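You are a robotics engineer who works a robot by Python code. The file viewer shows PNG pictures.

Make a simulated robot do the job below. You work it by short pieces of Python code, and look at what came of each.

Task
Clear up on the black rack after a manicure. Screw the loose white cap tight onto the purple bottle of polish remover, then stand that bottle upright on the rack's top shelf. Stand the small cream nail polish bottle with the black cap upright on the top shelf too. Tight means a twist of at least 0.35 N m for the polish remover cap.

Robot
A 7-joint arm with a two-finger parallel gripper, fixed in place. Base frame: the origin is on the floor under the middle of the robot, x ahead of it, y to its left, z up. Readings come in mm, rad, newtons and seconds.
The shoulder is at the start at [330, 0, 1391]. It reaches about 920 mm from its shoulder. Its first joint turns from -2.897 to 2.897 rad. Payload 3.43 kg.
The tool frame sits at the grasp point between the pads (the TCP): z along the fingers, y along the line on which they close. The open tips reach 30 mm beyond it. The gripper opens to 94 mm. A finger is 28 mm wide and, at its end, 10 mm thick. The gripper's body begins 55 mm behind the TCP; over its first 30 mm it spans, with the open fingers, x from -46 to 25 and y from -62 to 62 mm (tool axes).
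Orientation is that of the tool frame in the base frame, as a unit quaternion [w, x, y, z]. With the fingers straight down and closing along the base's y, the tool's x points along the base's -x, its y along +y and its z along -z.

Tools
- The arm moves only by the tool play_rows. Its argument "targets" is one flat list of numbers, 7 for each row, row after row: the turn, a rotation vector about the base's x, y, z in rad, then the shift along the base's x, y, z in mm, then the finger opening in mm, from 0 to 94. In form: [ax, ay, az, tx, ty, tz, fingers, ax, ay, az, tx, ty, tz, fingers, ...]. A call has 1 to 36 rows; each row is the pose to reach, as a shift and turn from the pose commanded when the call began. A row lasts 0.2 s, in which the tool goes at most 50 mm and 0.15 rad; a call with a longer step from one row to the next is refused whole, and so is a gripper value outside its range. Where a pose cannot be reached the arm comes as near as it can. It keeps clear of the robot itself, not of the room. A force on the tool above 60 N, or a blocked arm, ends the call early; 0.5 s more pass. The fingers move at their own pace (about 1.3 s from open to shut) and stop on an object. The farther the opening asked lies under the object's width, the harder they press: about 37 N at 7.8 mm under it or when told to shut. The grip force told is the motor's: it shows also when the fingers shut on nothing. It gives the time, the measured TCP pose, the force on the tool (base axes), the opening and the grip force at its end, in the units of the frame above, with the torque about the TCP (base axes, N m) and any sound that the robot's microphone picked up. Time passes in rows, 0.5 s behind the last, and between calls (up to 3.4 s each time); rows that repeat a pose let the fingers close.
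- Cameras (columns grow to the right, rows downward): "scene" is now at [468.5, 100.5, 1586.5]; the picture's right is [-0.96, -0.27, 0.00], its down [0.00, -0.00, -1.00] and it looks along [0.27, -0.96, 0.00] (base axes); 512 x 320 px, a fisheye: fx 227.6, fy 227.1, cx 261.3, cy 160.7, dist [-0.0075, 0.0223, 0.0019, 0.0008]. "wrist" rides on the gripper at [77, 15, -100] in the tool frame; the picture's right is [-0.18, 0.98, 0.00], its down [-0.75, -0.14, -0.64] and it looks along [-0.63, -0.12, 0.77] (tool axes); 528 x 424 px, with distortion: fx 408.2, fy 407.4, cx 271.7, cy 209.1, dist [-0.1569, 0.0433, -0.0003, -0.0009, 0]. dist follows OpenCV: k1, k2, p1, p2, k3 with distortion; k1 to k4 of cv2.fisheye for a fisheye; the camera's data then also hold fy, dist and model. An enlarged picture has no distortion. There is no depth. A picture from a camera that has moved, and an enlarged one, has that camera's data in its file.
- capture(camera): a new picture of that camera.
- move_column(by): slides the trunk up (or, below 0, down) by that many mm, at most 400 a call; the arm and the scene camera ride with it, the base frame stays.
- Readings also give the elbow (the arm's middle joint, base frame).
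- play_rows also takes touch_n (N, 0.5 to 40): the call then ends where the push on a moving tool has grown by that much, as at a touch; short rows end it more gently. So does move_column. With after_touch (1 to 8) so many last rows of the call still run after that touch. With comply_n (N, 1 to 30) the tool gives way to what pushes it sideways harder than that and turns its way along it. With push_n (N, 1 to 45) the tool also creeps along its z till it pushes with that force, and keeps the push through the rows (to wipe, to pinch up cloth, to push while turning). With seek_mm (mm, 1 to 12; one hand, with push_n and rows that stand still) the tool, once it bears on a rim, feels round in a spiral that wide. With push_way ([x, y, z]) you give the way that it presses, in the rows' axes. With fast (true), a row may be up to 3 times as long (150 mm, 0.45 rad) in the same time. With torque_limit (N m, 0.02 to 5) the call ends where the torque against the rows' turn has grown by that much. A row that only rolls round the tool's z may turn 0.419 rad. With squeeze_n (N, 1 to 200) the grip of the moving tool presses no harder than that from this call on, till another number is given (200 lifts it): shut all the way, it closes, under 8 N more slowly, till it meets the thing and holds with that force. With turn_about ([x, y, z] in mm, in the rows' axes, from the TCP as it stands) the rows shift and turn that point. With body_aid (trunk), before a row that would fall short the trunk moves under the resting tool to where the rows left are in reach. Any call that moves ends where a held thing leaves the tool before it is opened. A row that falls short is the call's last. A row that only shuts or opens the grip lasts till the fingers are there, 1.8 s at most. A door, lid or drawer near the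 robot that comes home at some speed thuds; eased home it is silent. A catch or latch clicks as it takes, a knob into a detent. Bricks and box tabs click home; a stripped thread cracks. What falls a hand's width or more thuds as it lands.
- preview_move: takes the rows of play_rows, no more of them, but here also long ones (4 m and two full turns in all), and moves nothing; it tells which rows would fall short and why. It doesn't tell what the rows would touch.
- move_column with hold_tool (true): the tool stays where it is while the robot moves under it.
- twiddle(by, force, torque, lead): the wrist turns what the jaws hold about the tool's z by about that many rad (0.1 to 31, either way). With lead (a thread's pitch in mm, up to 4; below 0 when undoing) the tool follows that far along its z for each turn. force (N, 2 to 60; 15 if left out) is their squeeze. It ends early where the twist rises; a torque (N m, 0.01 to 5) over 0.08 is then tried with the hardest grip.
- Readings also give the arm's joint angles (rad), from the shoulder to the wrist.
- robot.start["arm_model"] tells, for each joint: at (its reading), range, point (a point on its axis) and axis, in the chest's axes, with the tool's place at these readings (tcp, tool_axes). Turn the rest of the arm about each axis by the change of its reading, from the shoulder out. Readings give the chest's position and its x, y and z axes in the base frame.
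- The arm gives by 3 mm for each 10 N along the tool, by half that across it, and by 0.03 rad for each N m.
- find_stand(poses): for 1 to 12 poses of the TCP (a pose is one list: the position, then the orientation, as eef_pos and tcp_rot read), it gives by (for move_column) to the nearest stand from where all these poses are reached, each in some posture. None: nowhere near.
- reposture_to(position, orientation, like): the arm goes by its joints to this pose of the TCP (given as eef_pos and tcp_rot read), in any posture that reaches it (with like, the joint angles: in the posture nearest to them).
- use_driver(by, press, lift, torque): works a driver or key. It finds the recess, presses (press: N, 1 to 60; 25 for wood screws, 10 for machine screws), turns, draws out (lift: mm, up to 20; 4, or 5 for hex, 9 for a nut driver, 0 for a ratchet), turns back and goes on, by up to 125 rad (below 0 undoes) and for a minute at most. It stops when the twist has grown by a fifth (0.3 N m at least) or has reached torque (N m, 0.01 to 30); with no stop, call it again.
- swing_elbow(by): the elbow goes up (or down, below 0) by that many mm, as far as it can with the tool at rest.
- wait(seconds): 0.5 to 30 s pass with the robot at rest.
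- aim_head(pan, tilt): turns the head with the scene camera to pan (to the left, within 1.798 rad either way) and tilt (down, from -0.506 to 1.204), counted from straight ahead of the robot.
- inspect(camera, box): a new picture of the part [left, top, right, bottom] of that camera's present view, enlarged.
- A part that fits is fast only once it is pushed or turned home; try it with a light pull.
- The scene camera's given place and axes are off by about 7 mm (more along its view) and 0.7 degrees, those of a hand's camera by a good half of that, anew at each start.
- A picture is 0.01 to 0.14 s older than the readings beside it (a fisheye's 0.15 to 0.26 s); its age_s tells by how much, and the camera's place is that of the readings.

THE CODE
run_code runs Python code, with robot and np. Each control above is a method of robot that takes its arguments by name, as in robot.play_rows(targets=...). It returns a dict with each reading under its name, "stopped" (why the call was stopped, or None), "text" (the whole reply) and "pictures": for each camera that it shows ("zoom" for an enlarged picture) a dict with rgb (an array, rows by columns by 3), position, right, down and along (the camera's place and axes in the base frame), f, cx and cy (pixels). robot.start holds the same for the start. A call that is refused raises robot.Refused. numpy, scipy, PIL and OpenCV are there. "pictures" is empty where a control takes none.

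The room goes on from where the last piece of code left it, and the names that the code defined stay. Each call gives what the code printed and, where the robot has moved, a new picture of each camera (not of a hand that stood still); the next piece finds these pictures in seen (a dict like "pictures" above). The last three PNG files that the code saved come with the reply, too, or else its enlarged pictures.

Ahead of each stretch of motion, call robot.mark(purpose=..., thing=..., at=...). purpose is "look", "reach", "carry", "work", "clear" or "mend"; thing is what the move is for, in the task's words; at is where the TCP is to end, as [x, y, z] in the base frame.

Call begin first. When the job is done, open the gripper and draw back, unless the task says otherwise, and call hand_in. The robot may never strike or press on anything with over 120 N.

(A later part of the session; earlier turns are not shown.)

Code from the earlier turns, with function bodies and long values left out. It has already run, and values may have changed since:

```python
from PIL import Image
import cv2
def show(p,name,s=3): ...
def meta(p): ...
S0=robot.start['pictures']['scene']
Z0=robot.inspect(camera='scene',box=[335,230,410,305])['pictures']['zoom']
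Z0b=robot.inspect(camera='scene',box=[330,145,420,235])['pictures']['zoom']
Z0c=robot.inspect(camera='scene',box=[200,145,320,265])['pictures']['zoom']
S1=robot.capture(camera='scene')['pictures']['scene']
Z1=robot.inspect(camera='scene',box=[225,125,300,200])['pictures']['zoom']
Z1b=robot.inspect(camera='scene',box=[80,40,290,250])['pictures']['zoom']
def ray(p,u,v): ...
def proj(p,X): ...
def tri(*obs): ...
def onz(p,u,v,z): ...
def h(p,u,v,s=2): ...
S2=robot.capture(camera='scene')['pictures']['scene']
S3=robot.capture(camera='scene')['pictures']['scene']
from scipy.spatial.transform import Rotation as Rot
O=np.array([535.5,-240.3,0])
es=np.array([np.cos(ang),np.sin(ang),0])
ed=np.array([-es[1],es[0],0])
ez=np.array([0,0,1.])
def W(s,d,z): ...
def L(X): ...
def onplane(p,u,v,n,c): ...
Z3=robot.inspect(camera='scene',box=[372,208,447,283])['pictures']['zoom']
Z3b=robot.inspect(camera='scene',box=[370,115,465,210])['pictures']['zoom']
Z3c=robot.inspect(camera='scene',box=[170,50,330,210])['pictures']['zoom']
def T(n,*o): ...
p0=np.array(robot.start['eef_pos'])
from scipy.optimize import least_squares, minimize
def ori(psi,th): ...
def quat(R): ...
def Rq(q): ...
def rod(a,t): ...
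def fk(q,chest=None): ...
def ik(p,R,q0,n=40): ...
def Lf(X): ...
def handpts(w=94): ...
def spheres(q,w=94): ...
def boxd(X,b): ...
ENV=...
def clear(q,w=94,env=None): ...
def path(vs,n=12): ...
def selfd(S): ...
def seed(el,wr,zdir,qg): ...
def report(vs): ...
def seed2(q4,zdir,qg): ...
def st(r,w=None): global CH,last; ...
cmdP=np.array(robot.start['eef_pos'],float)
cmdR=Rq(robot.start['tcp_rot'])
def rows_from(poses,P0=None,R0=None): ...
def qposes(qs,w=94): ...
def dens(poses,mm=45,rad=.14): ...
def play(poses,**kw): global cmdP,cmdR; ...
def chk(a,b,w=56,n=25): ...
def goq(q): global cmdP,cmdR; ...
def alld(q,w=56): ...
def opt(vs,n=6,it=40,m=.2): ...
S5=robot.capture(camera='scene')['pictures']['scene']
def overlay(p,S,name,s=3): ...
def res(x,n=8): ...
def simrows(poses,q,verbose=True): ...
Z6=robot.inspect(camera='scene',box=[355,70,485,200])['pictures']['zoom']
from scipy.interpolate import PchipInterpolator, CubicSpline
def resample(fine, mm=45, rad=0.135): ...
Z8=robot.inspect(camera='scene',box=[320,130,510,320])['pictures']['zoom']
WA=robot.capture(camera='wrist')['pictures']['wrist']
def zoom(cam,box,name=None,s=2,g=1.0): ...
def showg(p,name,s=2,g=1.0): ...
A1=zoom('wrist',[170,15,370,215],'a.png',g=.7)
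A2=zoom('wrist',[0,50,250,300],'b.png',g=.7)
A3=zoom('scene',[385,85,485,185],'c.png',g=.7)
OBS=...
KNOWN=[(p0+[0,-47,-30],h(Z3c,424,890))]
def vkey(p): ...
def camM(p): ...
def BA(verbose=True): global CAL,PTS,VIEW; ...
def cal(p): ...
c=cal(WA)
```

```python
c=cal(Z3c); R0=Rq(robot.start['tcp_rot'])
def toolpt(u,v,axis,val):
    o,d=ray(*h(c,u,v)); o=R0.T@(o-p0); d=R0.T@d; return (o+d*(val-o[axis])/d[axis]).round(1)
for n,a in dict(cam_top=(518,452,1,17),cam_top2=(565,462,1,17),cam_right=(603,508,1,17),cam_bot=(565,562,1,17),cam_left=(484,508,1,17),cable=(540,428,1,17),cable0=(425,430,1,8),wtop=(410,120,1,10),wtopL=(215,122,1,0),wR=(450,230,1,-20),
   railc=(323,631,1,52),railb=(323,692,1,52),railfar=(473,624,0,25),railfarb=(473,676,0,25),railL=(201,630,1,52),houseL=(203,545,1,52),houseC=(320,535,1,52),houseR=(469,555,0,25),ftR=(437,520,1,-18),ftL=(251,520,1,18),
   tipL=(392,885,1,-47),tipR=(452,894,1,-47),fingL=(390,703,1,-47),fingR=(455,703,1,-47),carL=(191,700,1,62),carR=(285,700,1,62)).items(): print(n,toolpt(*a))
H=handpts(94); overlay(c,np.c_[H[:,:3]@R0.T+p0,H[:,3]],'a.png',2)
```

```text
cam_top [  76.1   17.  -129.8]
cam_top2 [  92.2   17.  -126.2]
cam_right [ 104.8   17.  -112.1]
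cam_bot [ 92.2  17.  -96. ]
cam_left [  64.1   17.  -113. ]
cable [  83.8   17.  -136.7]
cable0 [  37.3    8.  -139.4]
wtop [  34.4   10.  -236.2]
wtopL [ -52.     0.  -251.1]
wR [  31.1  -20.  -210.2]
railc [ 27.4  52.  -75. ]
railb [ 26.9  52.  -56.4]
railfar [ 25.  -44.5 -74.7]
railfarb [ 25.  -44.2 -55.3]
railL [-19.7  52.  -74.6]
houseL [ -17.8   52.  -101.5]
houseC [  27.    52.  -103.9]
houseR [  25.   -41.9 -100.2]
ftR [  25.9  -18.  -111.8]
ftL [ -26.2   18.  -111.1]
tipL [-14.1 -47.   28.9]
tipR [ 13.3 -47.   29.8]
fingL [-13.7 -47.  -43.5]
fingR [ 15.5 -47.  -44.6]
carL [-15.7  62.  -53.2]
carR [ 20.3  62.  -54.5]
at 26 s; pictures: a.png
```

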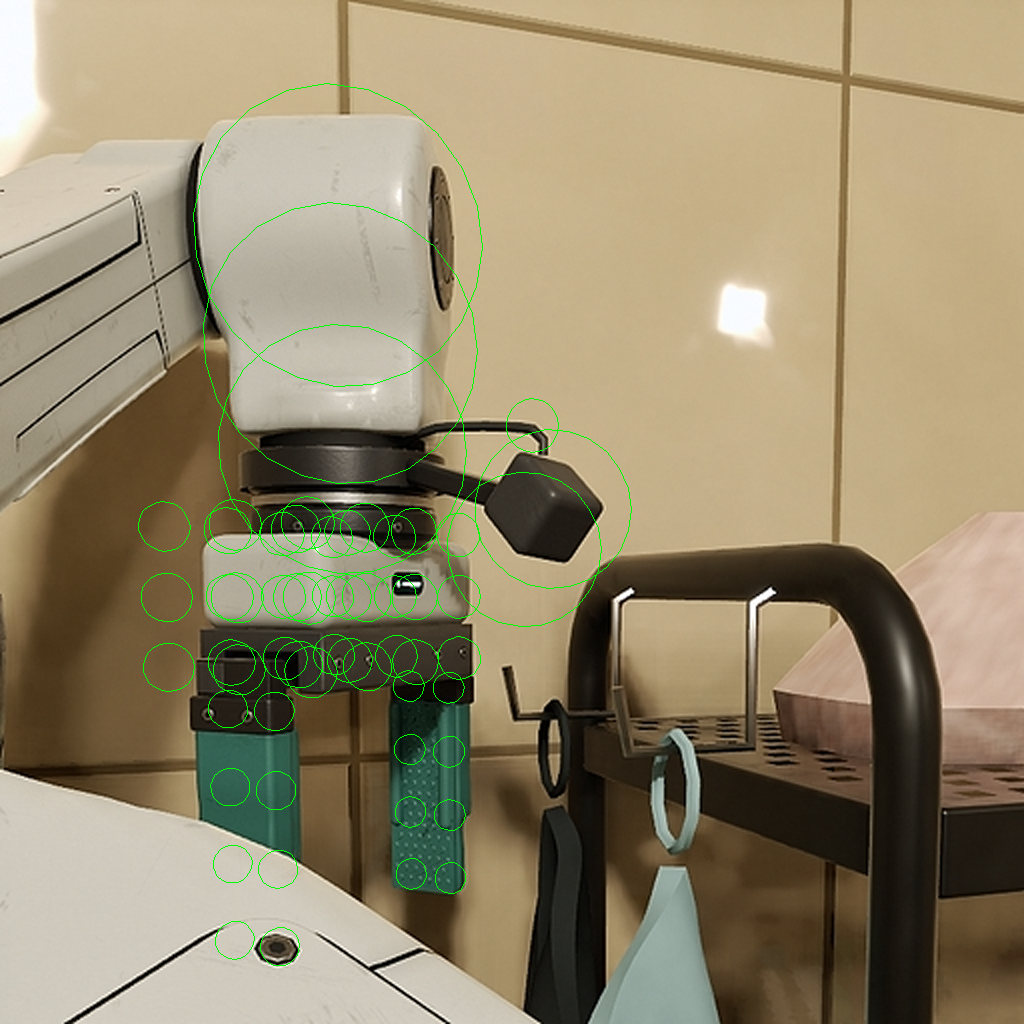

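```python
def handpts(w=94):
    H=[]
    for sy in(-1,1):
        for z in(25,12,0):
            for x in(-9,9): H.append([x,sy*(w/2+5),z,5])
        for z in(-15,-30,-48):
            for x in(-9,9): H.append([x,sy*(w/2+8),z,7])
        for z in(-59,-80,-100):
            for x in(-21,21):
                for y in (8,26,45): H.append([x,sy*y,z,5])
        for z in(-78,-100):
            for y in (7,22): H.append([-42,sy*y,z,5])
    H+=[[0,0,-125,35],[0,0,-160,40],[0,0,-205,44],[85,17,-113,21],[80,15,-134,5]]
    return np.array(H,float)
ENV.update(top=[0,530,15,260,1489,1514],sh2=[0,530,18,260,1138,1164],low=[0,530,15,260,0,1138],p1=[-20,3,12,38,0,1590],p2=[520,545,15,40,0,1590],h1=[-20,3,15,260,1486,1590],h2=[520,545,15,260,1486,1590],
 wall=[-2000,2000,275,400,0,3000],bag=[10,250,50,220,1510,1605],box=[186,340,36,258,1164,1272],tubes=[193,325,70,137,1272,1316],left=[0,186,25,258,1164,1270],yellow=[85,165,35,110,1164,1365])
names=list(ENV)+['head','boom','shoulder','column','hand-arm']
def curve(way,mm=40,rad=.12,n=400):
    # smooth path through (P,R,w) way points from the commanded pose
    way=[(cmdP,cmdR,way[0][2])]+list(way); P=np.array([a[0] for a in way]); RV=np.array([Rot.from_matrix(a[1]@cmdR.T).as_rotvec() for a in way]); w=np.array([a[2] for a in way],float)
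    c=np.r_[0,np.cumsum(np.maximum(np.maximum(np.linalg.norm(np.diff(P,axis=0),axis=1)/mm,np.linalg.norm(np.diff(RV,axis=0),axis=1)/rad),1e-3))]
    t=np.linspace(0,c[-1],n); f=PchipInterpolator(c,np.c_[Lf(P),RV])(t); wi=w[np.clip(np.searchsorted(c,t-1e-9),1,len(w)-1)]
    return resample([(W(*a[:3]),Rot.from_rotvec(a[3:]).as_matrix()@cmdR,b) for a,b in zip(f,wi)],mm,rad)
def tcpfor(C,R,ahead=16): return np.array(C,float)-R[:,2]*ahead
Rg=ori(25,10); Pg=tcpfor(W(492,66,1185),Rg); Ppre=Pg-Rg[:,2]*55+ez*30
ps=curve([(Ppre,Rg,48)]); qe,m=simrows(ps,np.array(last['joint angles'])); print(len(ps),m,L(Ppre))
if m>20:
    robot.mark(purpose='reach',thing='loose white cap',at=[float(v) for v in Pg]); r=play(ps)
    WB=robot.capture(camera='wrist')['pictures']['wrist']; WB['cam']='wrist'; showg(WB,'a.png',2,.7)
```

```text
sim end [ 1.94  0.33  0.25  1.89 -2.19  1.22 -0.79] [ 132.8 -256.3 1052.1] {'p2': 15}
5 15.221562775729684 [ 462.4    2.6 1227.3]
at 26 s; pictures: none, as the robot has not moved
```

```python
c=cal(WA)
for d_ in (15,27,40):
    print(d_,[L(onplane(*h(c,*u),ed,d_)) for u in ((985,50),(1040,50),(925,415),(957,415))],[L(onplane(*h(cal(Z0),*u),ed,d_)) for u in ((830,500),(897,500))])
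print([L(onz(*h(cal(Z0),649,624),z)) for z in (1178,1184,1190)])
```

```text
15 [array([ 541.9,   15. , 1343.6]), array([ 562.9,   15. , 1339.5]), array([ 543. ,   15. , 1184.1]), array([ 560.2,   15. , 1177.1])] [array([ 490.7,   15. , 1254.3]), array([ 532.4,   15. , 1243.4])]
27 [array([ 551.5,   27. , 1337.5]), array([ 573.7,   27. , 1333.1]), array([ 552.7,   27. , 1168.9]), array([ 570.9,   27. , 1161.4])] [array([ 517.4,   27. , 1241.2]), array([ 560.7,   27. , 1229.8])]
40 [array([ 561.9,   40. , 1330.9]), array([ 585.4,   40. , 1326.3]), array([ 563.2,   40. , 1152.3]), array([ 582.4,   40. , 1144.4])] [array([ 546.3,   40. , 1227. ]), array([ 591.4,   40. , 1215.2])]
[array([ 503.,   75., 1178.]), array([ 492.9,   69.7, 1184. ]), array([ 482.8,   64.3, 1190. ])]
at 26 s; pictures: none, as the robot has not moved
```

```python
A4=zoom('wrist',[300,0,528,228])
ENV['p2']=[535,570,15,45,0,1590]; ENV['h2']=[530,570,15,260,1486,1590]; ENV['top'][1]=560; ENV['sh2'][1]=560; ENV['low'][1]=560
robot.mark(purpose='reach',thing='loose white cap',at=[float(v) for v in Pg]); r=play(ps)
WB=robot.capture(camera='wrist')['pictures']['wrist']; WB['cam']='wrist'; showg(WB,'a.png',2,.7)
showg(A4,'b.png',2,.7)
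```

```text
t 27.9 stop None tcp [ 462.5    3.4 1228.6] psi 25.0 th 9.9 roll 0.1 F [-0.   0.4  0.3] T [-0.01, -0.03, -0.02] w 48.1 0.0
    q [ 1.937  0.337  0.255  1.881 -2.192  1.223 -0.791] el [ 128.8 -254.3 1055. ] chest 1390.7 [('p2', (28, 48)), ('sh2', (46, 13)), ('low', (72, 13))]
     ["joints allow a turn about the tool's z of: [4.538, -2.269]"]
    cmd [ 462.4    2.6 1227.3] err [0.1 0.8 1.3] [-0.13  0.05 -0.02]
at 28 s; pictures: scene, wrist, a.png, b.png
```

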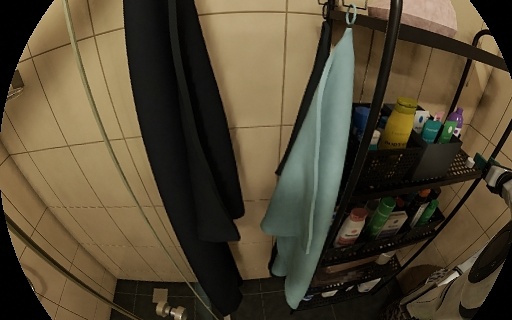

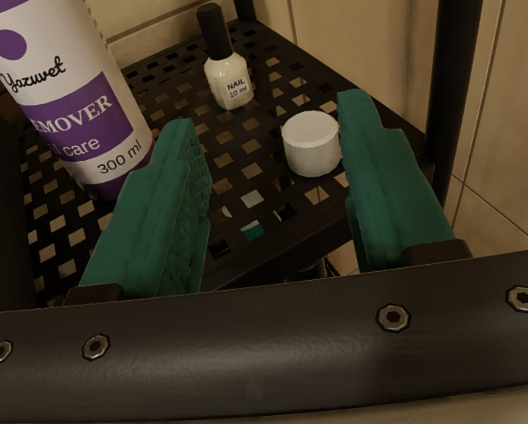

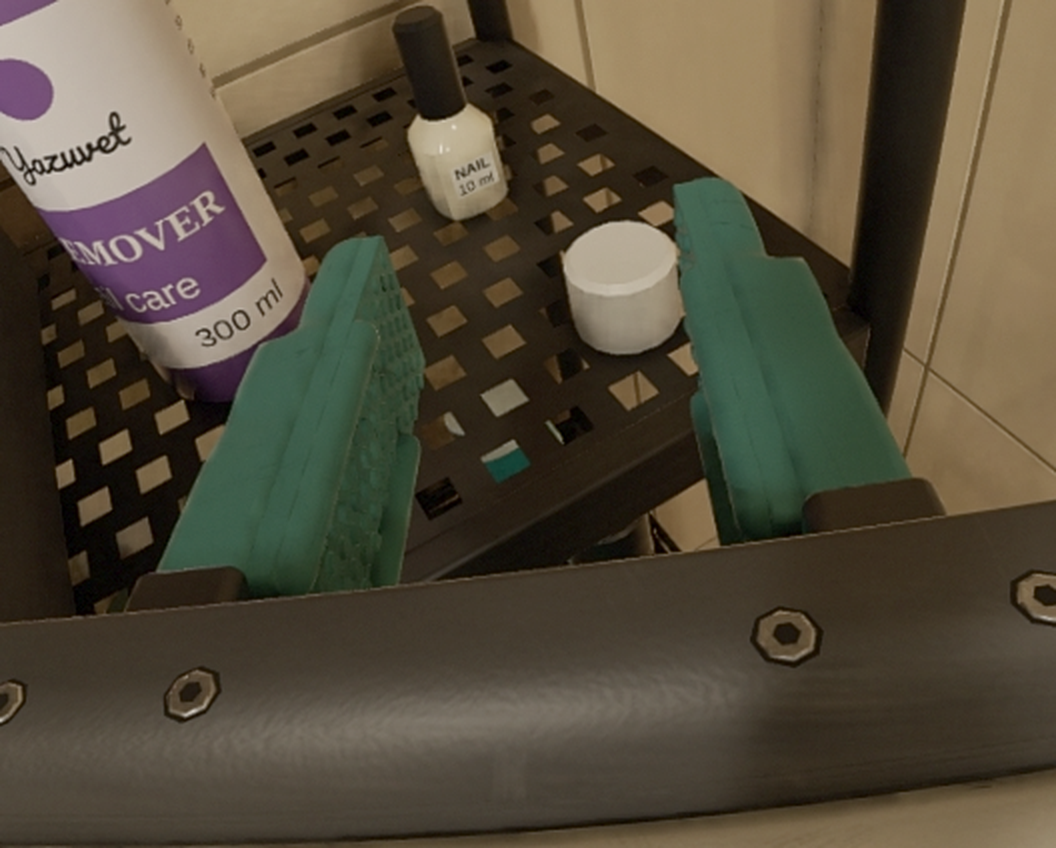

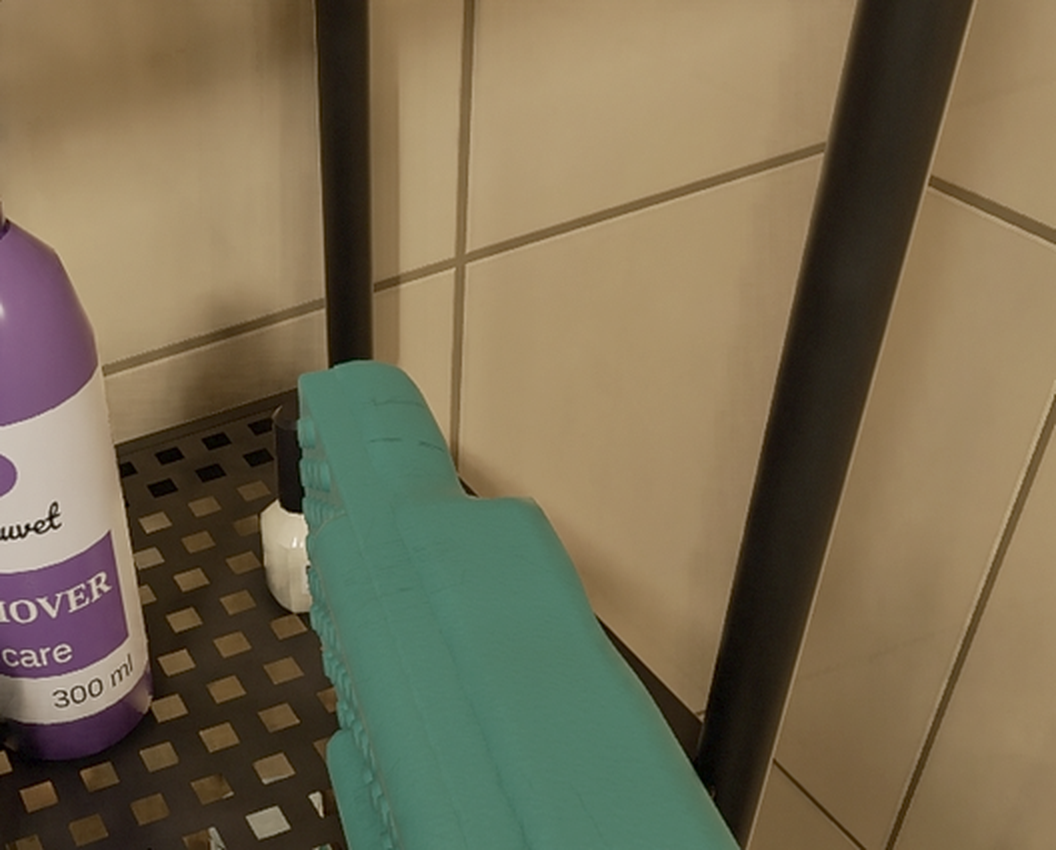

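```python
B1=zoom('wrist',[160,0,380,190],'a.png',g=.7)
B2=zoom('wrist',[0,10,230,220],'b.png',g=.7)
B3=zoom('scene',[450,135,510,195],'c.png',g=.7)
```

```text
at 28 s; pictures: a.png, b.png, c.png
```

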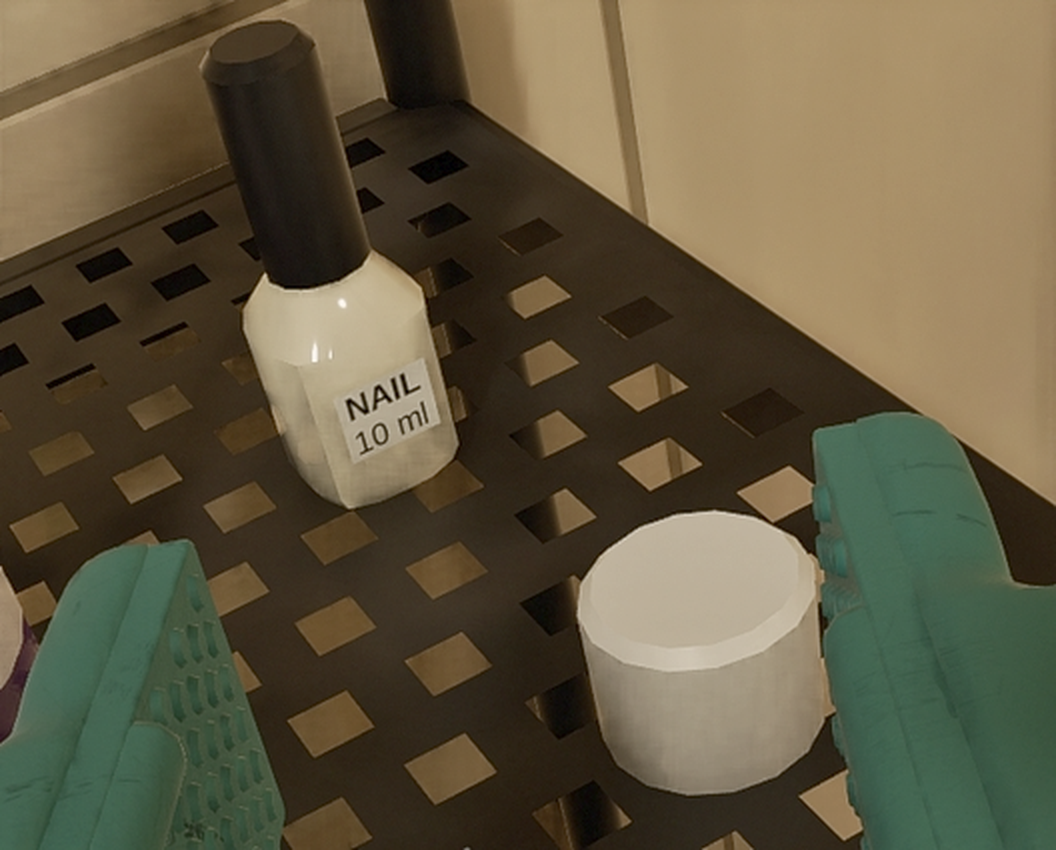

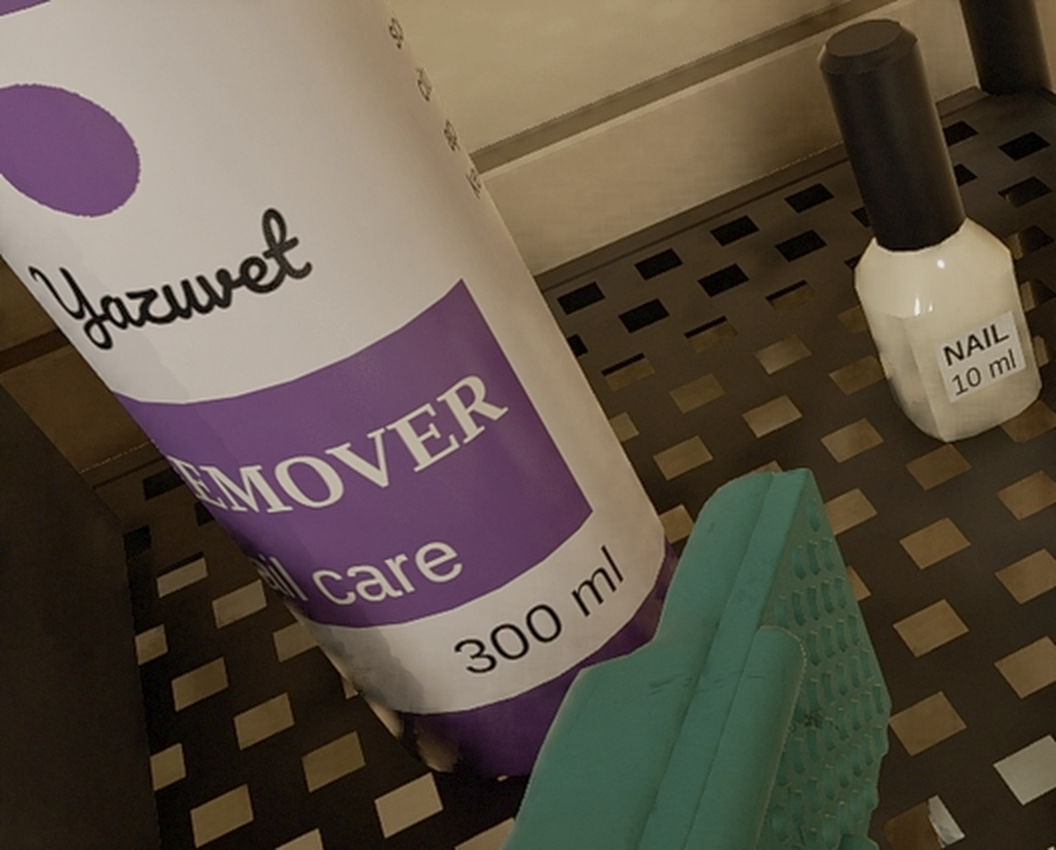

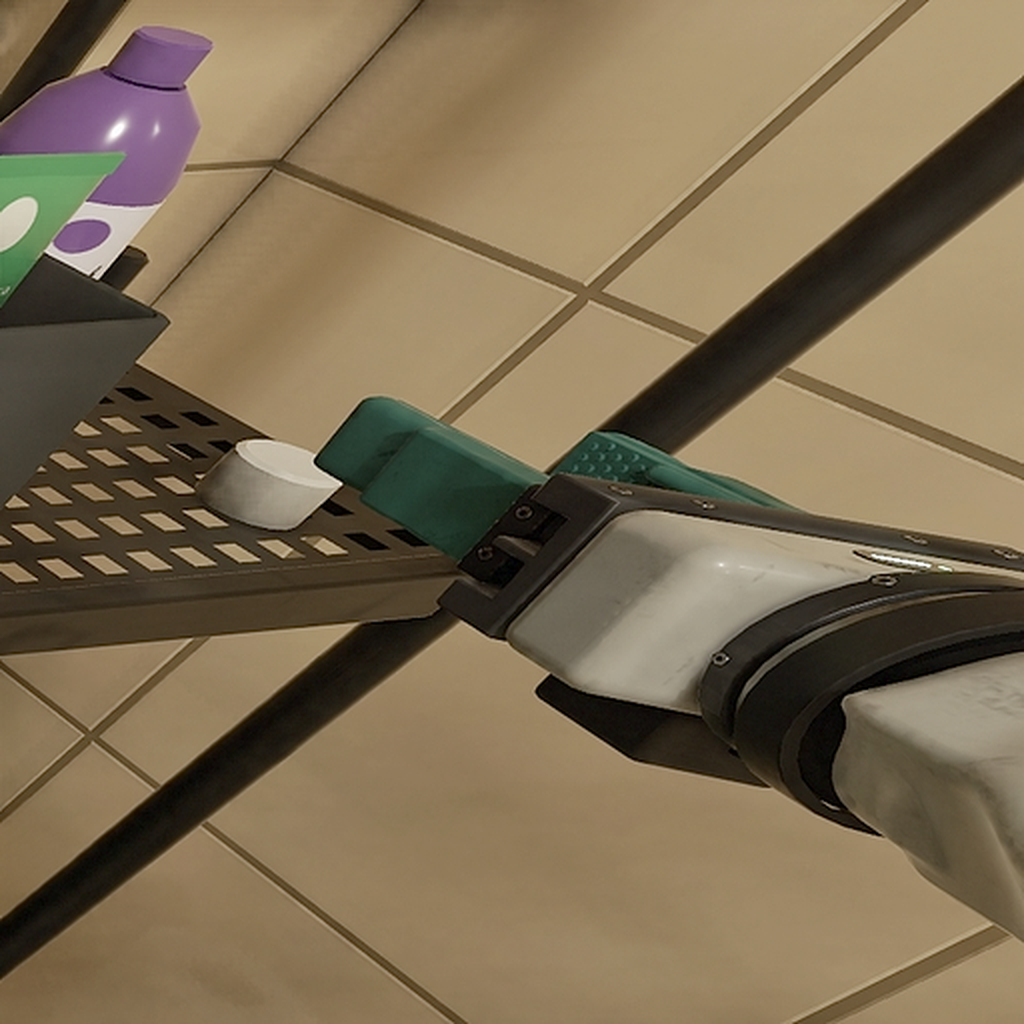

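```python
OBS['cap'].append(h(B1,697,579)); OBS['polish']=OBS['polish'][:3]+[h(B1,256,40)]
OBS['lab1']=[h(A1,626,522),h(B2,464,279)]; OBS['lab2']=[h(A1,645,653),h(B2,593,513)]; OBS['labO']=[h(A1,524,622),h(B2,322,481)]; OBS['lab0']=[h(A1,606,713),h(B2,544,623)]
OBS['tile2']=[h(Z3,636,914),h(B3,91,737),h(WB,925,366)]
OBS['shelfFF'].append(h(WB,868,324))
def TK(p,x): return p['tcp']+p['R']@np.array(x,float)
KNOWN=[(p0+[0,-47,-30],h(Z3c,424,890)),(TK(B1,[13,-24.5,29.5]),h(B1,192,541)),(TK(B1,[13,24.5,29.5]),h(B1,814,432)),(TK(A1,[13,-28.5,29.5]),h(A1,157,458)),(TK(A1,[13,28.5,29.5]),h(A1,855,338)),
 (TK(B3,[0,-32,30]),h(B3,340,429))]
BA()
def ortho(p,z,s0=330,s1=570,d0=0,d1=280,k=3):
    c=cal(p); S,D=np.meshgrid(np.arange(s0,s1,1/k),np.arange(d1,d0,-1/k)); X=O+S.ravel()[:,None]*es+D.ravel()[:,None]*ed+z*ez
    uv=proj(c,X).reshape(*S.shape,2).astype(np.float32); return cv2.remap((255*(p['rgb']/255.)**.6).astype(np.uint8),uv[...,0],uv[...,1],cv2.INTER_LINEAR)
a=ortho(A1,1160);b=ortho(B2,1160);b2=ortho(B1,1160); b=np.where(b.sum(2,keepdims=True)>0,b,b2)
Image.fromarray(np.concatenate([a,b],1)).save('a.png')
```

```text
cost 24.3 {'scene': array([-8.702, -0.108,  3.777,  0.018,  0.002, -0.003]), 'wrist': array([ 0.403,  1.104,  7.26 , -0.002,  0.001, -0.004])} [1.658 1.368 1.146 0.002 0.002 0.002 0.648 0.497 0.807 0.003 0.003 0.003]
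neck [ 409.8  150.  1324.8] [0.8 1.3 0.8] [0.3, 0.5, 0.1, 0.2, 0.1]
greenR [ 327.4   82.8 1314.4] [0.8 0.9 0.7] [0.2, 0.4, 0.3, 0.4, 0.2]
greenL [ 275.3   83.9 1314.3] [0.8 0.9 0.7] [0.2, 0.5, 1.4, 0.7, 0.7]
pinkR [ 324.6  139.7 1314.3] [0.8 1.1 0.8] [0.3, 0.6, 0.5, 0.4, 0.2]
pinkL [ 274.   127.8 1314.3] [0.8 1.1 0.8] [0.4, 0.7, 1.2, 1.0, 0.1]
tealR [ 251.4   76.3 1314. ] [0.8 0.9 0.7] [0.1, 0.7, 0.5, 1.1, 0.1]
tealL [ 199.5   84.2 1314. ] [1.1 1.  0.9] [0.1, 0.0]
whiteR [ 248.9  133.1 1314.4] [1.2 1.2 0.9] [0.1, 0.1]
whiteL [ 197.   127.8 1314.1] [1.2 1.2 0.9] [0.8, 0.4]
boxNF [ 191.8   43.8 1270.3] [0.8 0.9 0.8] [0.8, 0.2, 1.2, 1.0, 1.9]
boxFF [ 344.2   53.1 1269.5] [1.6 5.6 2.7] [0.4, 0.5, 0.9, 0.4]
boxFB [ 333.3  261.9 1269.4] [1.4 1.9 1.3] [0.9, 0.5]
corner [ 814.   340.9 1165.2] [ 5.4 20.5  7.1] [0.4, 0.2, 0.4, 0.1]
dot [ 399.3  124.9 1257. ] [0.8 1.2 0.9] [0.5, 0.2, 0.1, 0.3, 0.3]
cap [ 516.7   84.9 1171.4] [0.6 1.4 1.1] [0.7, 1.4, 0.5, 0.7, 0.1]
polish [ 502.4  173.8 1218.1] [0.8 1.3 0.8] [0.1, 0.3, 0.7, 0.3]
shelfFF [ 569.8   41.9 1146.8] [0.7 2.1 1.7] [0.2, 0.3, 0.1, 0.1]
topNF [   1.9   18.9 1513.8] [1.6 5.1 1.2] [0.1, 0.4, 0.1]
bag [ 217.9   94.4 1534.9] [1.1 9.3 1. ] [0.1, 0.1, 0.2]
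cord [ 622.2  306.8 1354.9] [ 3.7 18.1  4. ] [0.1, 0.4, 0.3, 0.4]
lab1 [ 430.   131.  1225.2] [1.8 1.8 1.3] [0.2, 0.1]
lab2 [ 429.5  132.8 1184.5] [2.3 2.3 2. ] [0.4, 0.2]
labO [ 401.   124.8 1210.4] [1.9 1.6 1.4] [0.2, 0.1]
lab0 [ 415.5  123.9 1176.3] [2.2 2.  2.1] [0.6, 0.4]
tile2 [812.2 199.9 836.5] [2.4 6.3 5.1] [0.3, 0.8, 0.4]
at 28 s; pictures: a.png
```

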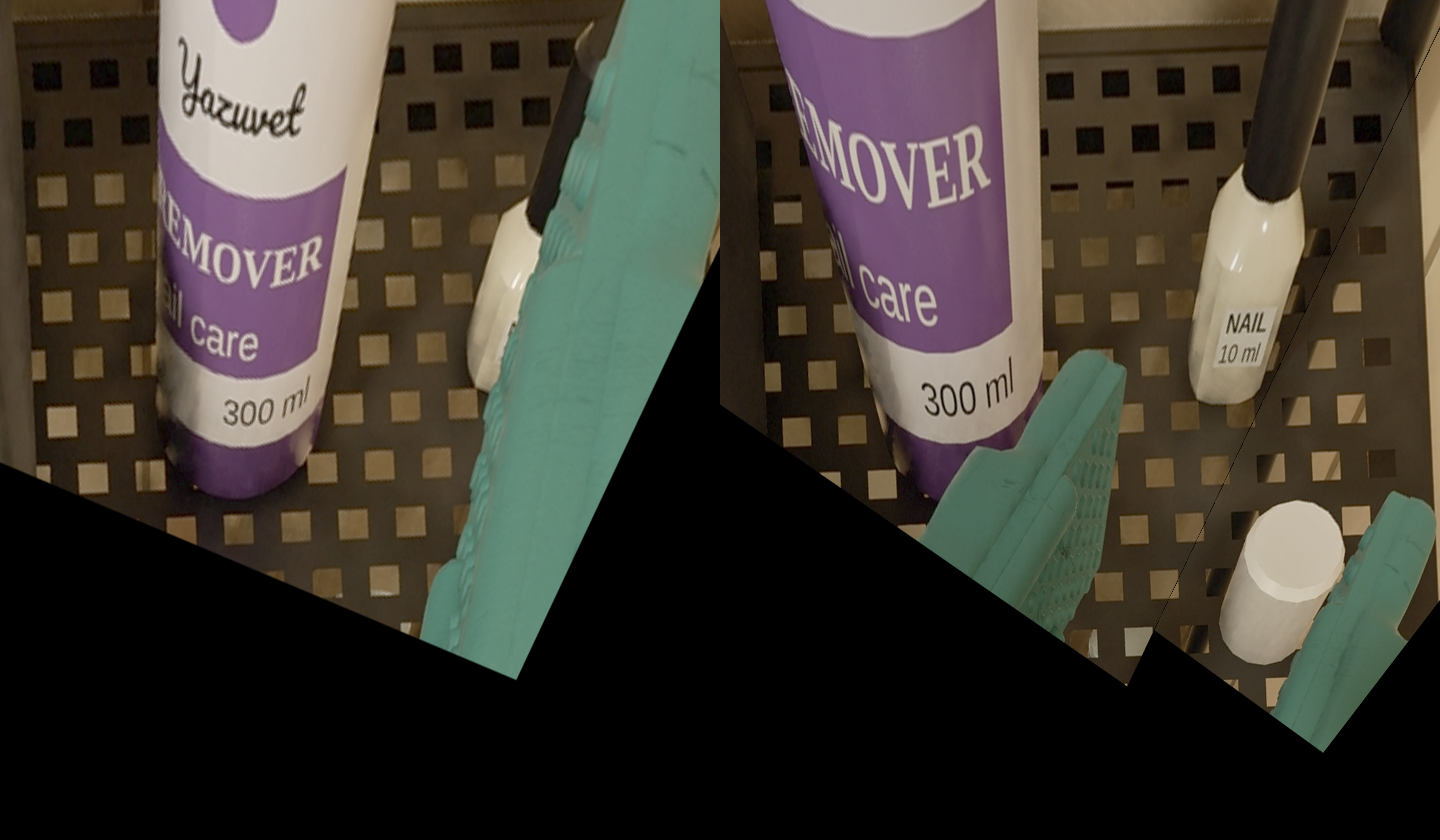

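```python
z=1147; a=ortho(A1,z);b=ortho(B2,z);b1=ortho(B1,z)
ga=cv2.cvtColor(a,cv2.COLOR_RGB2GRAY); gb=cv2.cvtColor(b,cv2.COLOR_RGB2GRAY)
def o2w(u,v,z): return W(330+u/3,280-v/3,z)
i=0
for uv in [(697,433),(751,416),(743,453),(726,581),(714,629),(704,681),(697,737),(767,713),(757,773),(823,806),(830,746),(364,792),(434,769),(387,738),(338,705),(358,657)]:
    X=L(onz(*h(cal(A1),*uv),z)); u,v=int(round((X[0]-330)*3)),int(round((280-X[1])*3))
    if v<30: continue
    m=cv2.matchTemplate(gb[v-30:v+31,u-30:u+31],ga[v-20:v+21,u-20:u+21],cv2.TM_CCOEFF_NORMED); _,sc,_,loc=cv2.minMaxLoc(m); print(uv,round(sc,2),np.array(loc)-10)
    if sc>.9: OBS['hole%d'%i]=[(A1,*proj(cal(A1),o2w(u,v,z))[0]),(B2,*proj(cal(B2),o2w(u+loc[0]-10,v+loc[1]-10,z))[0])]; i+=1
BA()
def circ(C,r_,n=48): t=np.linspace(0,2*np.pi,n)[:,None]; return np.array(C)+r_*(np.cos(t)*es+np.sin(t)*ed)
def draw(p,curves,name,s=2,g=.7):
    im=cv2.resize((255*(p['rgb']/255.)**g).astype(np.uint8),None,fx=s,fy=s,interpolation=cv2.INTER_CUBIC).copy(); c=cal(p)
    for k,X in enumerate(curves):
        uv=(proj(c,X)+.5)*s-.5; cv2.polylines(im,[(uv*16).round().astype(np.int32)],False,[(255,0,0),(0,255,0),(0,128,255),(255,255,0)][k%4],1,cv2.LINE_AA,4)
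    Image.fromarray(im).save(name)
def fitc(p,uvs,z,s=2):
    X=np.array([Lf(onplane(*h(cal(p),*u,s),ez,z)) for u in uvs])[:,:2]; sol=np.linalg.lstsq(np.c_[2*X,np.ones(len(X))],(X**2).sum(1),rcond=None)[0]; return sol[:2].round(1),np.sqrt(sol[2]+sol[:2]@sol[:2]).round(2)
for z in (1147,1149,1151): print('cap bottom',z,fitc(B1,[(601,730),(614,762),(645,786),(689,795),(738,793),(781,775),(812,746),(824,715)],z))
for z in (1168,1170): print('cap upper',z,fitc(B1,[(578,612),(589,640),(622,663),(671,671),(724,665),(772,645),(805,614),(818,580)],z))
for z in (1147,1150): print('bottle base',fitc(A1,[(484,760),(510,786),(560,799),(610,793),(650,770),(674,735)],z))
```

```text
(743, 453) 0.97 [-1  1]
(726, 581) 0.93 [-1  2]
(714, 629) 0.54 [-2  2]
(704, 681) 0.06 [ 9 -8]
(697, 737) 0.32 [-2  6]
(767, 713) 0.53 [-1  2]
(757, 773) 0.34 [10  3]
(823, 806) 0.82 [-2  3]
(830, 746) 0.97 [-2  3]
(364, 792) 0.98 [-3  1]
(434, 769) 0.97 [-3  1]
(387, 738) 0.97 [-3  1]
(338, 705) 0.96 [-3  0]
(358, 657) 0.93 [-3  0]
cost 26.4 {'scene': array([-8.7  , -0.06 ,  3.844,  0.018,  0.002, -0.003]), 'wrist': array([ 0.303,  1.125,  7.181, -0.002,  0.001, -0.003])} [1.658 1.364 1.138 0.002 0.002 0.002 0.631 0.488 0.803 0.002 0.003 0.002]
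neck [ 410.   150.1 1324.6] [0.8 1.2 0.8] [0.2, 0.5, 0.2, 0.1, 0.3]
greenR [ 327.5   82.8 1314.3] [0.7 0.9 0.7] [0.3, 0.4, 0.3, 0.4, 0.2]
greenL [ 275.3   83.9 1314.3] [0.8 0.9 0.7] [0.2, 0.5, 1.4, 0.7, 0.7]
pinkR [ 324.8  139.8 1314.3] [0.8 1.1 0.7] [0.3, 0.6, 0.4, 0.4, 0.1]
pinkL [ 274.1  127.8 1314.2] [0.8 1.  0.7] [0.4, 0.7, 1.2, 1.0, 0.1]
tealR [ 251.5   76.3 1313.9] [0.8 0.9 0.7] [0.1, 0.7, 0.4, 1.1, 0.1]
tealL [ 199.5   84.3 1314. ] [1.1 1.  0.8] [0.1, 0.1]
whiteR [ 249.   133.1 1314.3] [1.1 1.1 0.9] [0.1, 0.1]
whiteL [ 197.1  127.9 1314.1] [1.2 1.1 0.9] [0.7, 0.4]
boxNF [ 191.8   43.8 1270.3] [0.8 0.9 0.8] [0.8, 0.2, 1.2, 1.1, 2.0]
boxFF [ 344.2   53.1 1269.5] [1.6 5.6 2.7] [0.4, 0.5, 0.9, 0.4]
boxFB [ 333.5  262.  1269.2] [1.4 1.8 1.2] [1.0, 0.5]
corner [ 813.8  340.7 1165.3] [ 5.4 20.5  7.1] [0.4, 0.2, 0.4, 0.1]
dot [ 399.5  124.9 1256.9] [0.7 1.1 0.9] [0.5, 0.4, 0.2, 0.3, 0.5]
cap [ 516.7   84.9 1171.5] [0.6 1.4 1.1] [0.7, 1.3, 0.6, 0.7, 0.0]
polish [ 502.6  173.8 1218.2] [0.8 1.3 0.8] [0.3, 0.5, 0.9, 0.4]
shelfFF [ 569.8   41.8 1146.9] [0.7 2.1 1.7] [0.2, 0.3, 0.1, 0.1]
topNF [   2.    19.  1513.7] [1.6 5.  1.2] [0.1, 0.4, 0.1]
bag [ 218.    94.4 1534.9] [1.1 9.3 1. ] [0.1, 0.1, 0.2]
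cord [ 622.2  306.7 1354.9] [ 3.7 18.   4. ] [0.1, 0.4, 0.3, 0.4]
lab1 [ 430.1  130.2 1225.6] [1.5 1.6 1.1] [0.2, 0.1]
lab2 [ 429.6  132.  1185. ] [1.9 1.9 1.7] [0.9, 0.6]
labO [ 401.1  124.2 1210.7] [1.5 1.4 1.2] [0.7, 0.4]
lab0 [ 415.7  123.4 1176.7] [1.8 1.7 1.7] [0.0, 0.0]
tile2 [812.6 199.9 836.3] [2.4 6.2 5.1] [0.3, 0.8, 0.4]
hole0 [ 492.9  259.3 1148.2] [2.8 4.2 2.8] [0.1, 0.1]
hole1 [ 467.8  198.2 1147.6] [2.6 3.5 2.8] [0.2, 0.2]
hole2 [ 470.6  117.5 1148.6] [2.4 3.7 3.7] [1.1, 0.7]
hole3 [ 349.6  151.7 1149.2] [1.9 1.4 1.7] [0.3, 0.2]
hole4 [ 369.8  152.5 1149.3] [2.  1.5 1.8] [0.3, 0.2]
hole5 [ 359.5  170.8 1149.2] [2.1 1.6 1.7] [0.4, 0.3]
hole6 [ 348.   191.5 1149.2] [2.2 1.7 1.8] [0.1, 0.0]
hole7 [ 356.9  210.9 1149.2] [2.4 1.9 1.8] [0.1, 0.1]
cap bottom 1147 (array([516.4,  85.3]), np.float64(15.67))
cap bottom 1149 (array([515.5,  83.4]), np.float64(15.48))
cap bottom 1151 (array([514.6,  81.4]), np.float64(15.29))
cap upper 1168 (array([517.3,  87.2]), np.float64(15.92))
cap upper 1170 (array([516.3,  85. ]), np.float64(15.7))
bottle base (array([411.1, 153.7]), np.float64(27.14))
bottle base (array([410.8, 150.3]), np.float64(26.87))
at 28 s; pictures: none, as the robot has not moved
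```

```python
ENV.update(top=[0,572,22,285,1489,1515],sh2=[0,572,30,285,1123,1148.5],low=[0,572,25,285,0,1123],p2=[560,584,40,66,0,1590],h2=[560,584,40,290,1486,1590],box=[188,346,40,262,1148,1271],tubes=[196,328,75,141,1271,1315],wall=[-2000,2000,290,400,0,3000])
Rg=ori(25,10); Pg=tcpfor(W(516,84,1168),Rg,15)
ps=curve([(Pg-Rg[:,2]*25+ez*4,Rg,48),(Pg,Rg,48)],mm=22); qe,m=simrows(ps,np.array(last['joint angles'])); print(len(ps),m)
robot.mark(purpose='reach',thing='loose white cap',at=[float(v) for v in Pg]); r=play(ps)
C1=zoom('wrist',[150,40,400,290],'a.png',g=.7)
C2=zoom('scene',[450,135,510,195],'b.png',g=.7)
draw(C1,[circ(W(516,84,1148.5),15.5),circ(W(516,84,1170.5),15.6)],'a.png')
```

```text
sim end [ 1.86  0.41  0.22  1.56 -2.17  1.   -0.97] [ 149.4 -231.8 1065. ] {'sh2': 4, 'p2': 14, 'low': 24}
5 3.900642326402931
t 29.3 stop None tcp [ 510.1   70.7 1170.1] psi 25.0 th 10.0 roll -0.0 F [-0.3 -0.2 -0.2] T [-0.03, 0.01, 0.0] w 48.1 0.2
    q [ 1.862  0.414  0.227  1.55  -2.169  1.    -0.972] el [ 151.  -229.5 1067. ] chest 1390.7 [('sh2', (4, 47)), ('p2', (12, 50)), ('low', (24, 44))]
     ["joints allow a turn about the tool's z of: [4.712, -2.094]"]
    cmd [ 509.8   70.6 1170.6] err [ 0.3  0.1 -0.5] [-0.   -0.05 -0.03]
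at 29 s; pictures: scene, wrist, b.png, a.png
```

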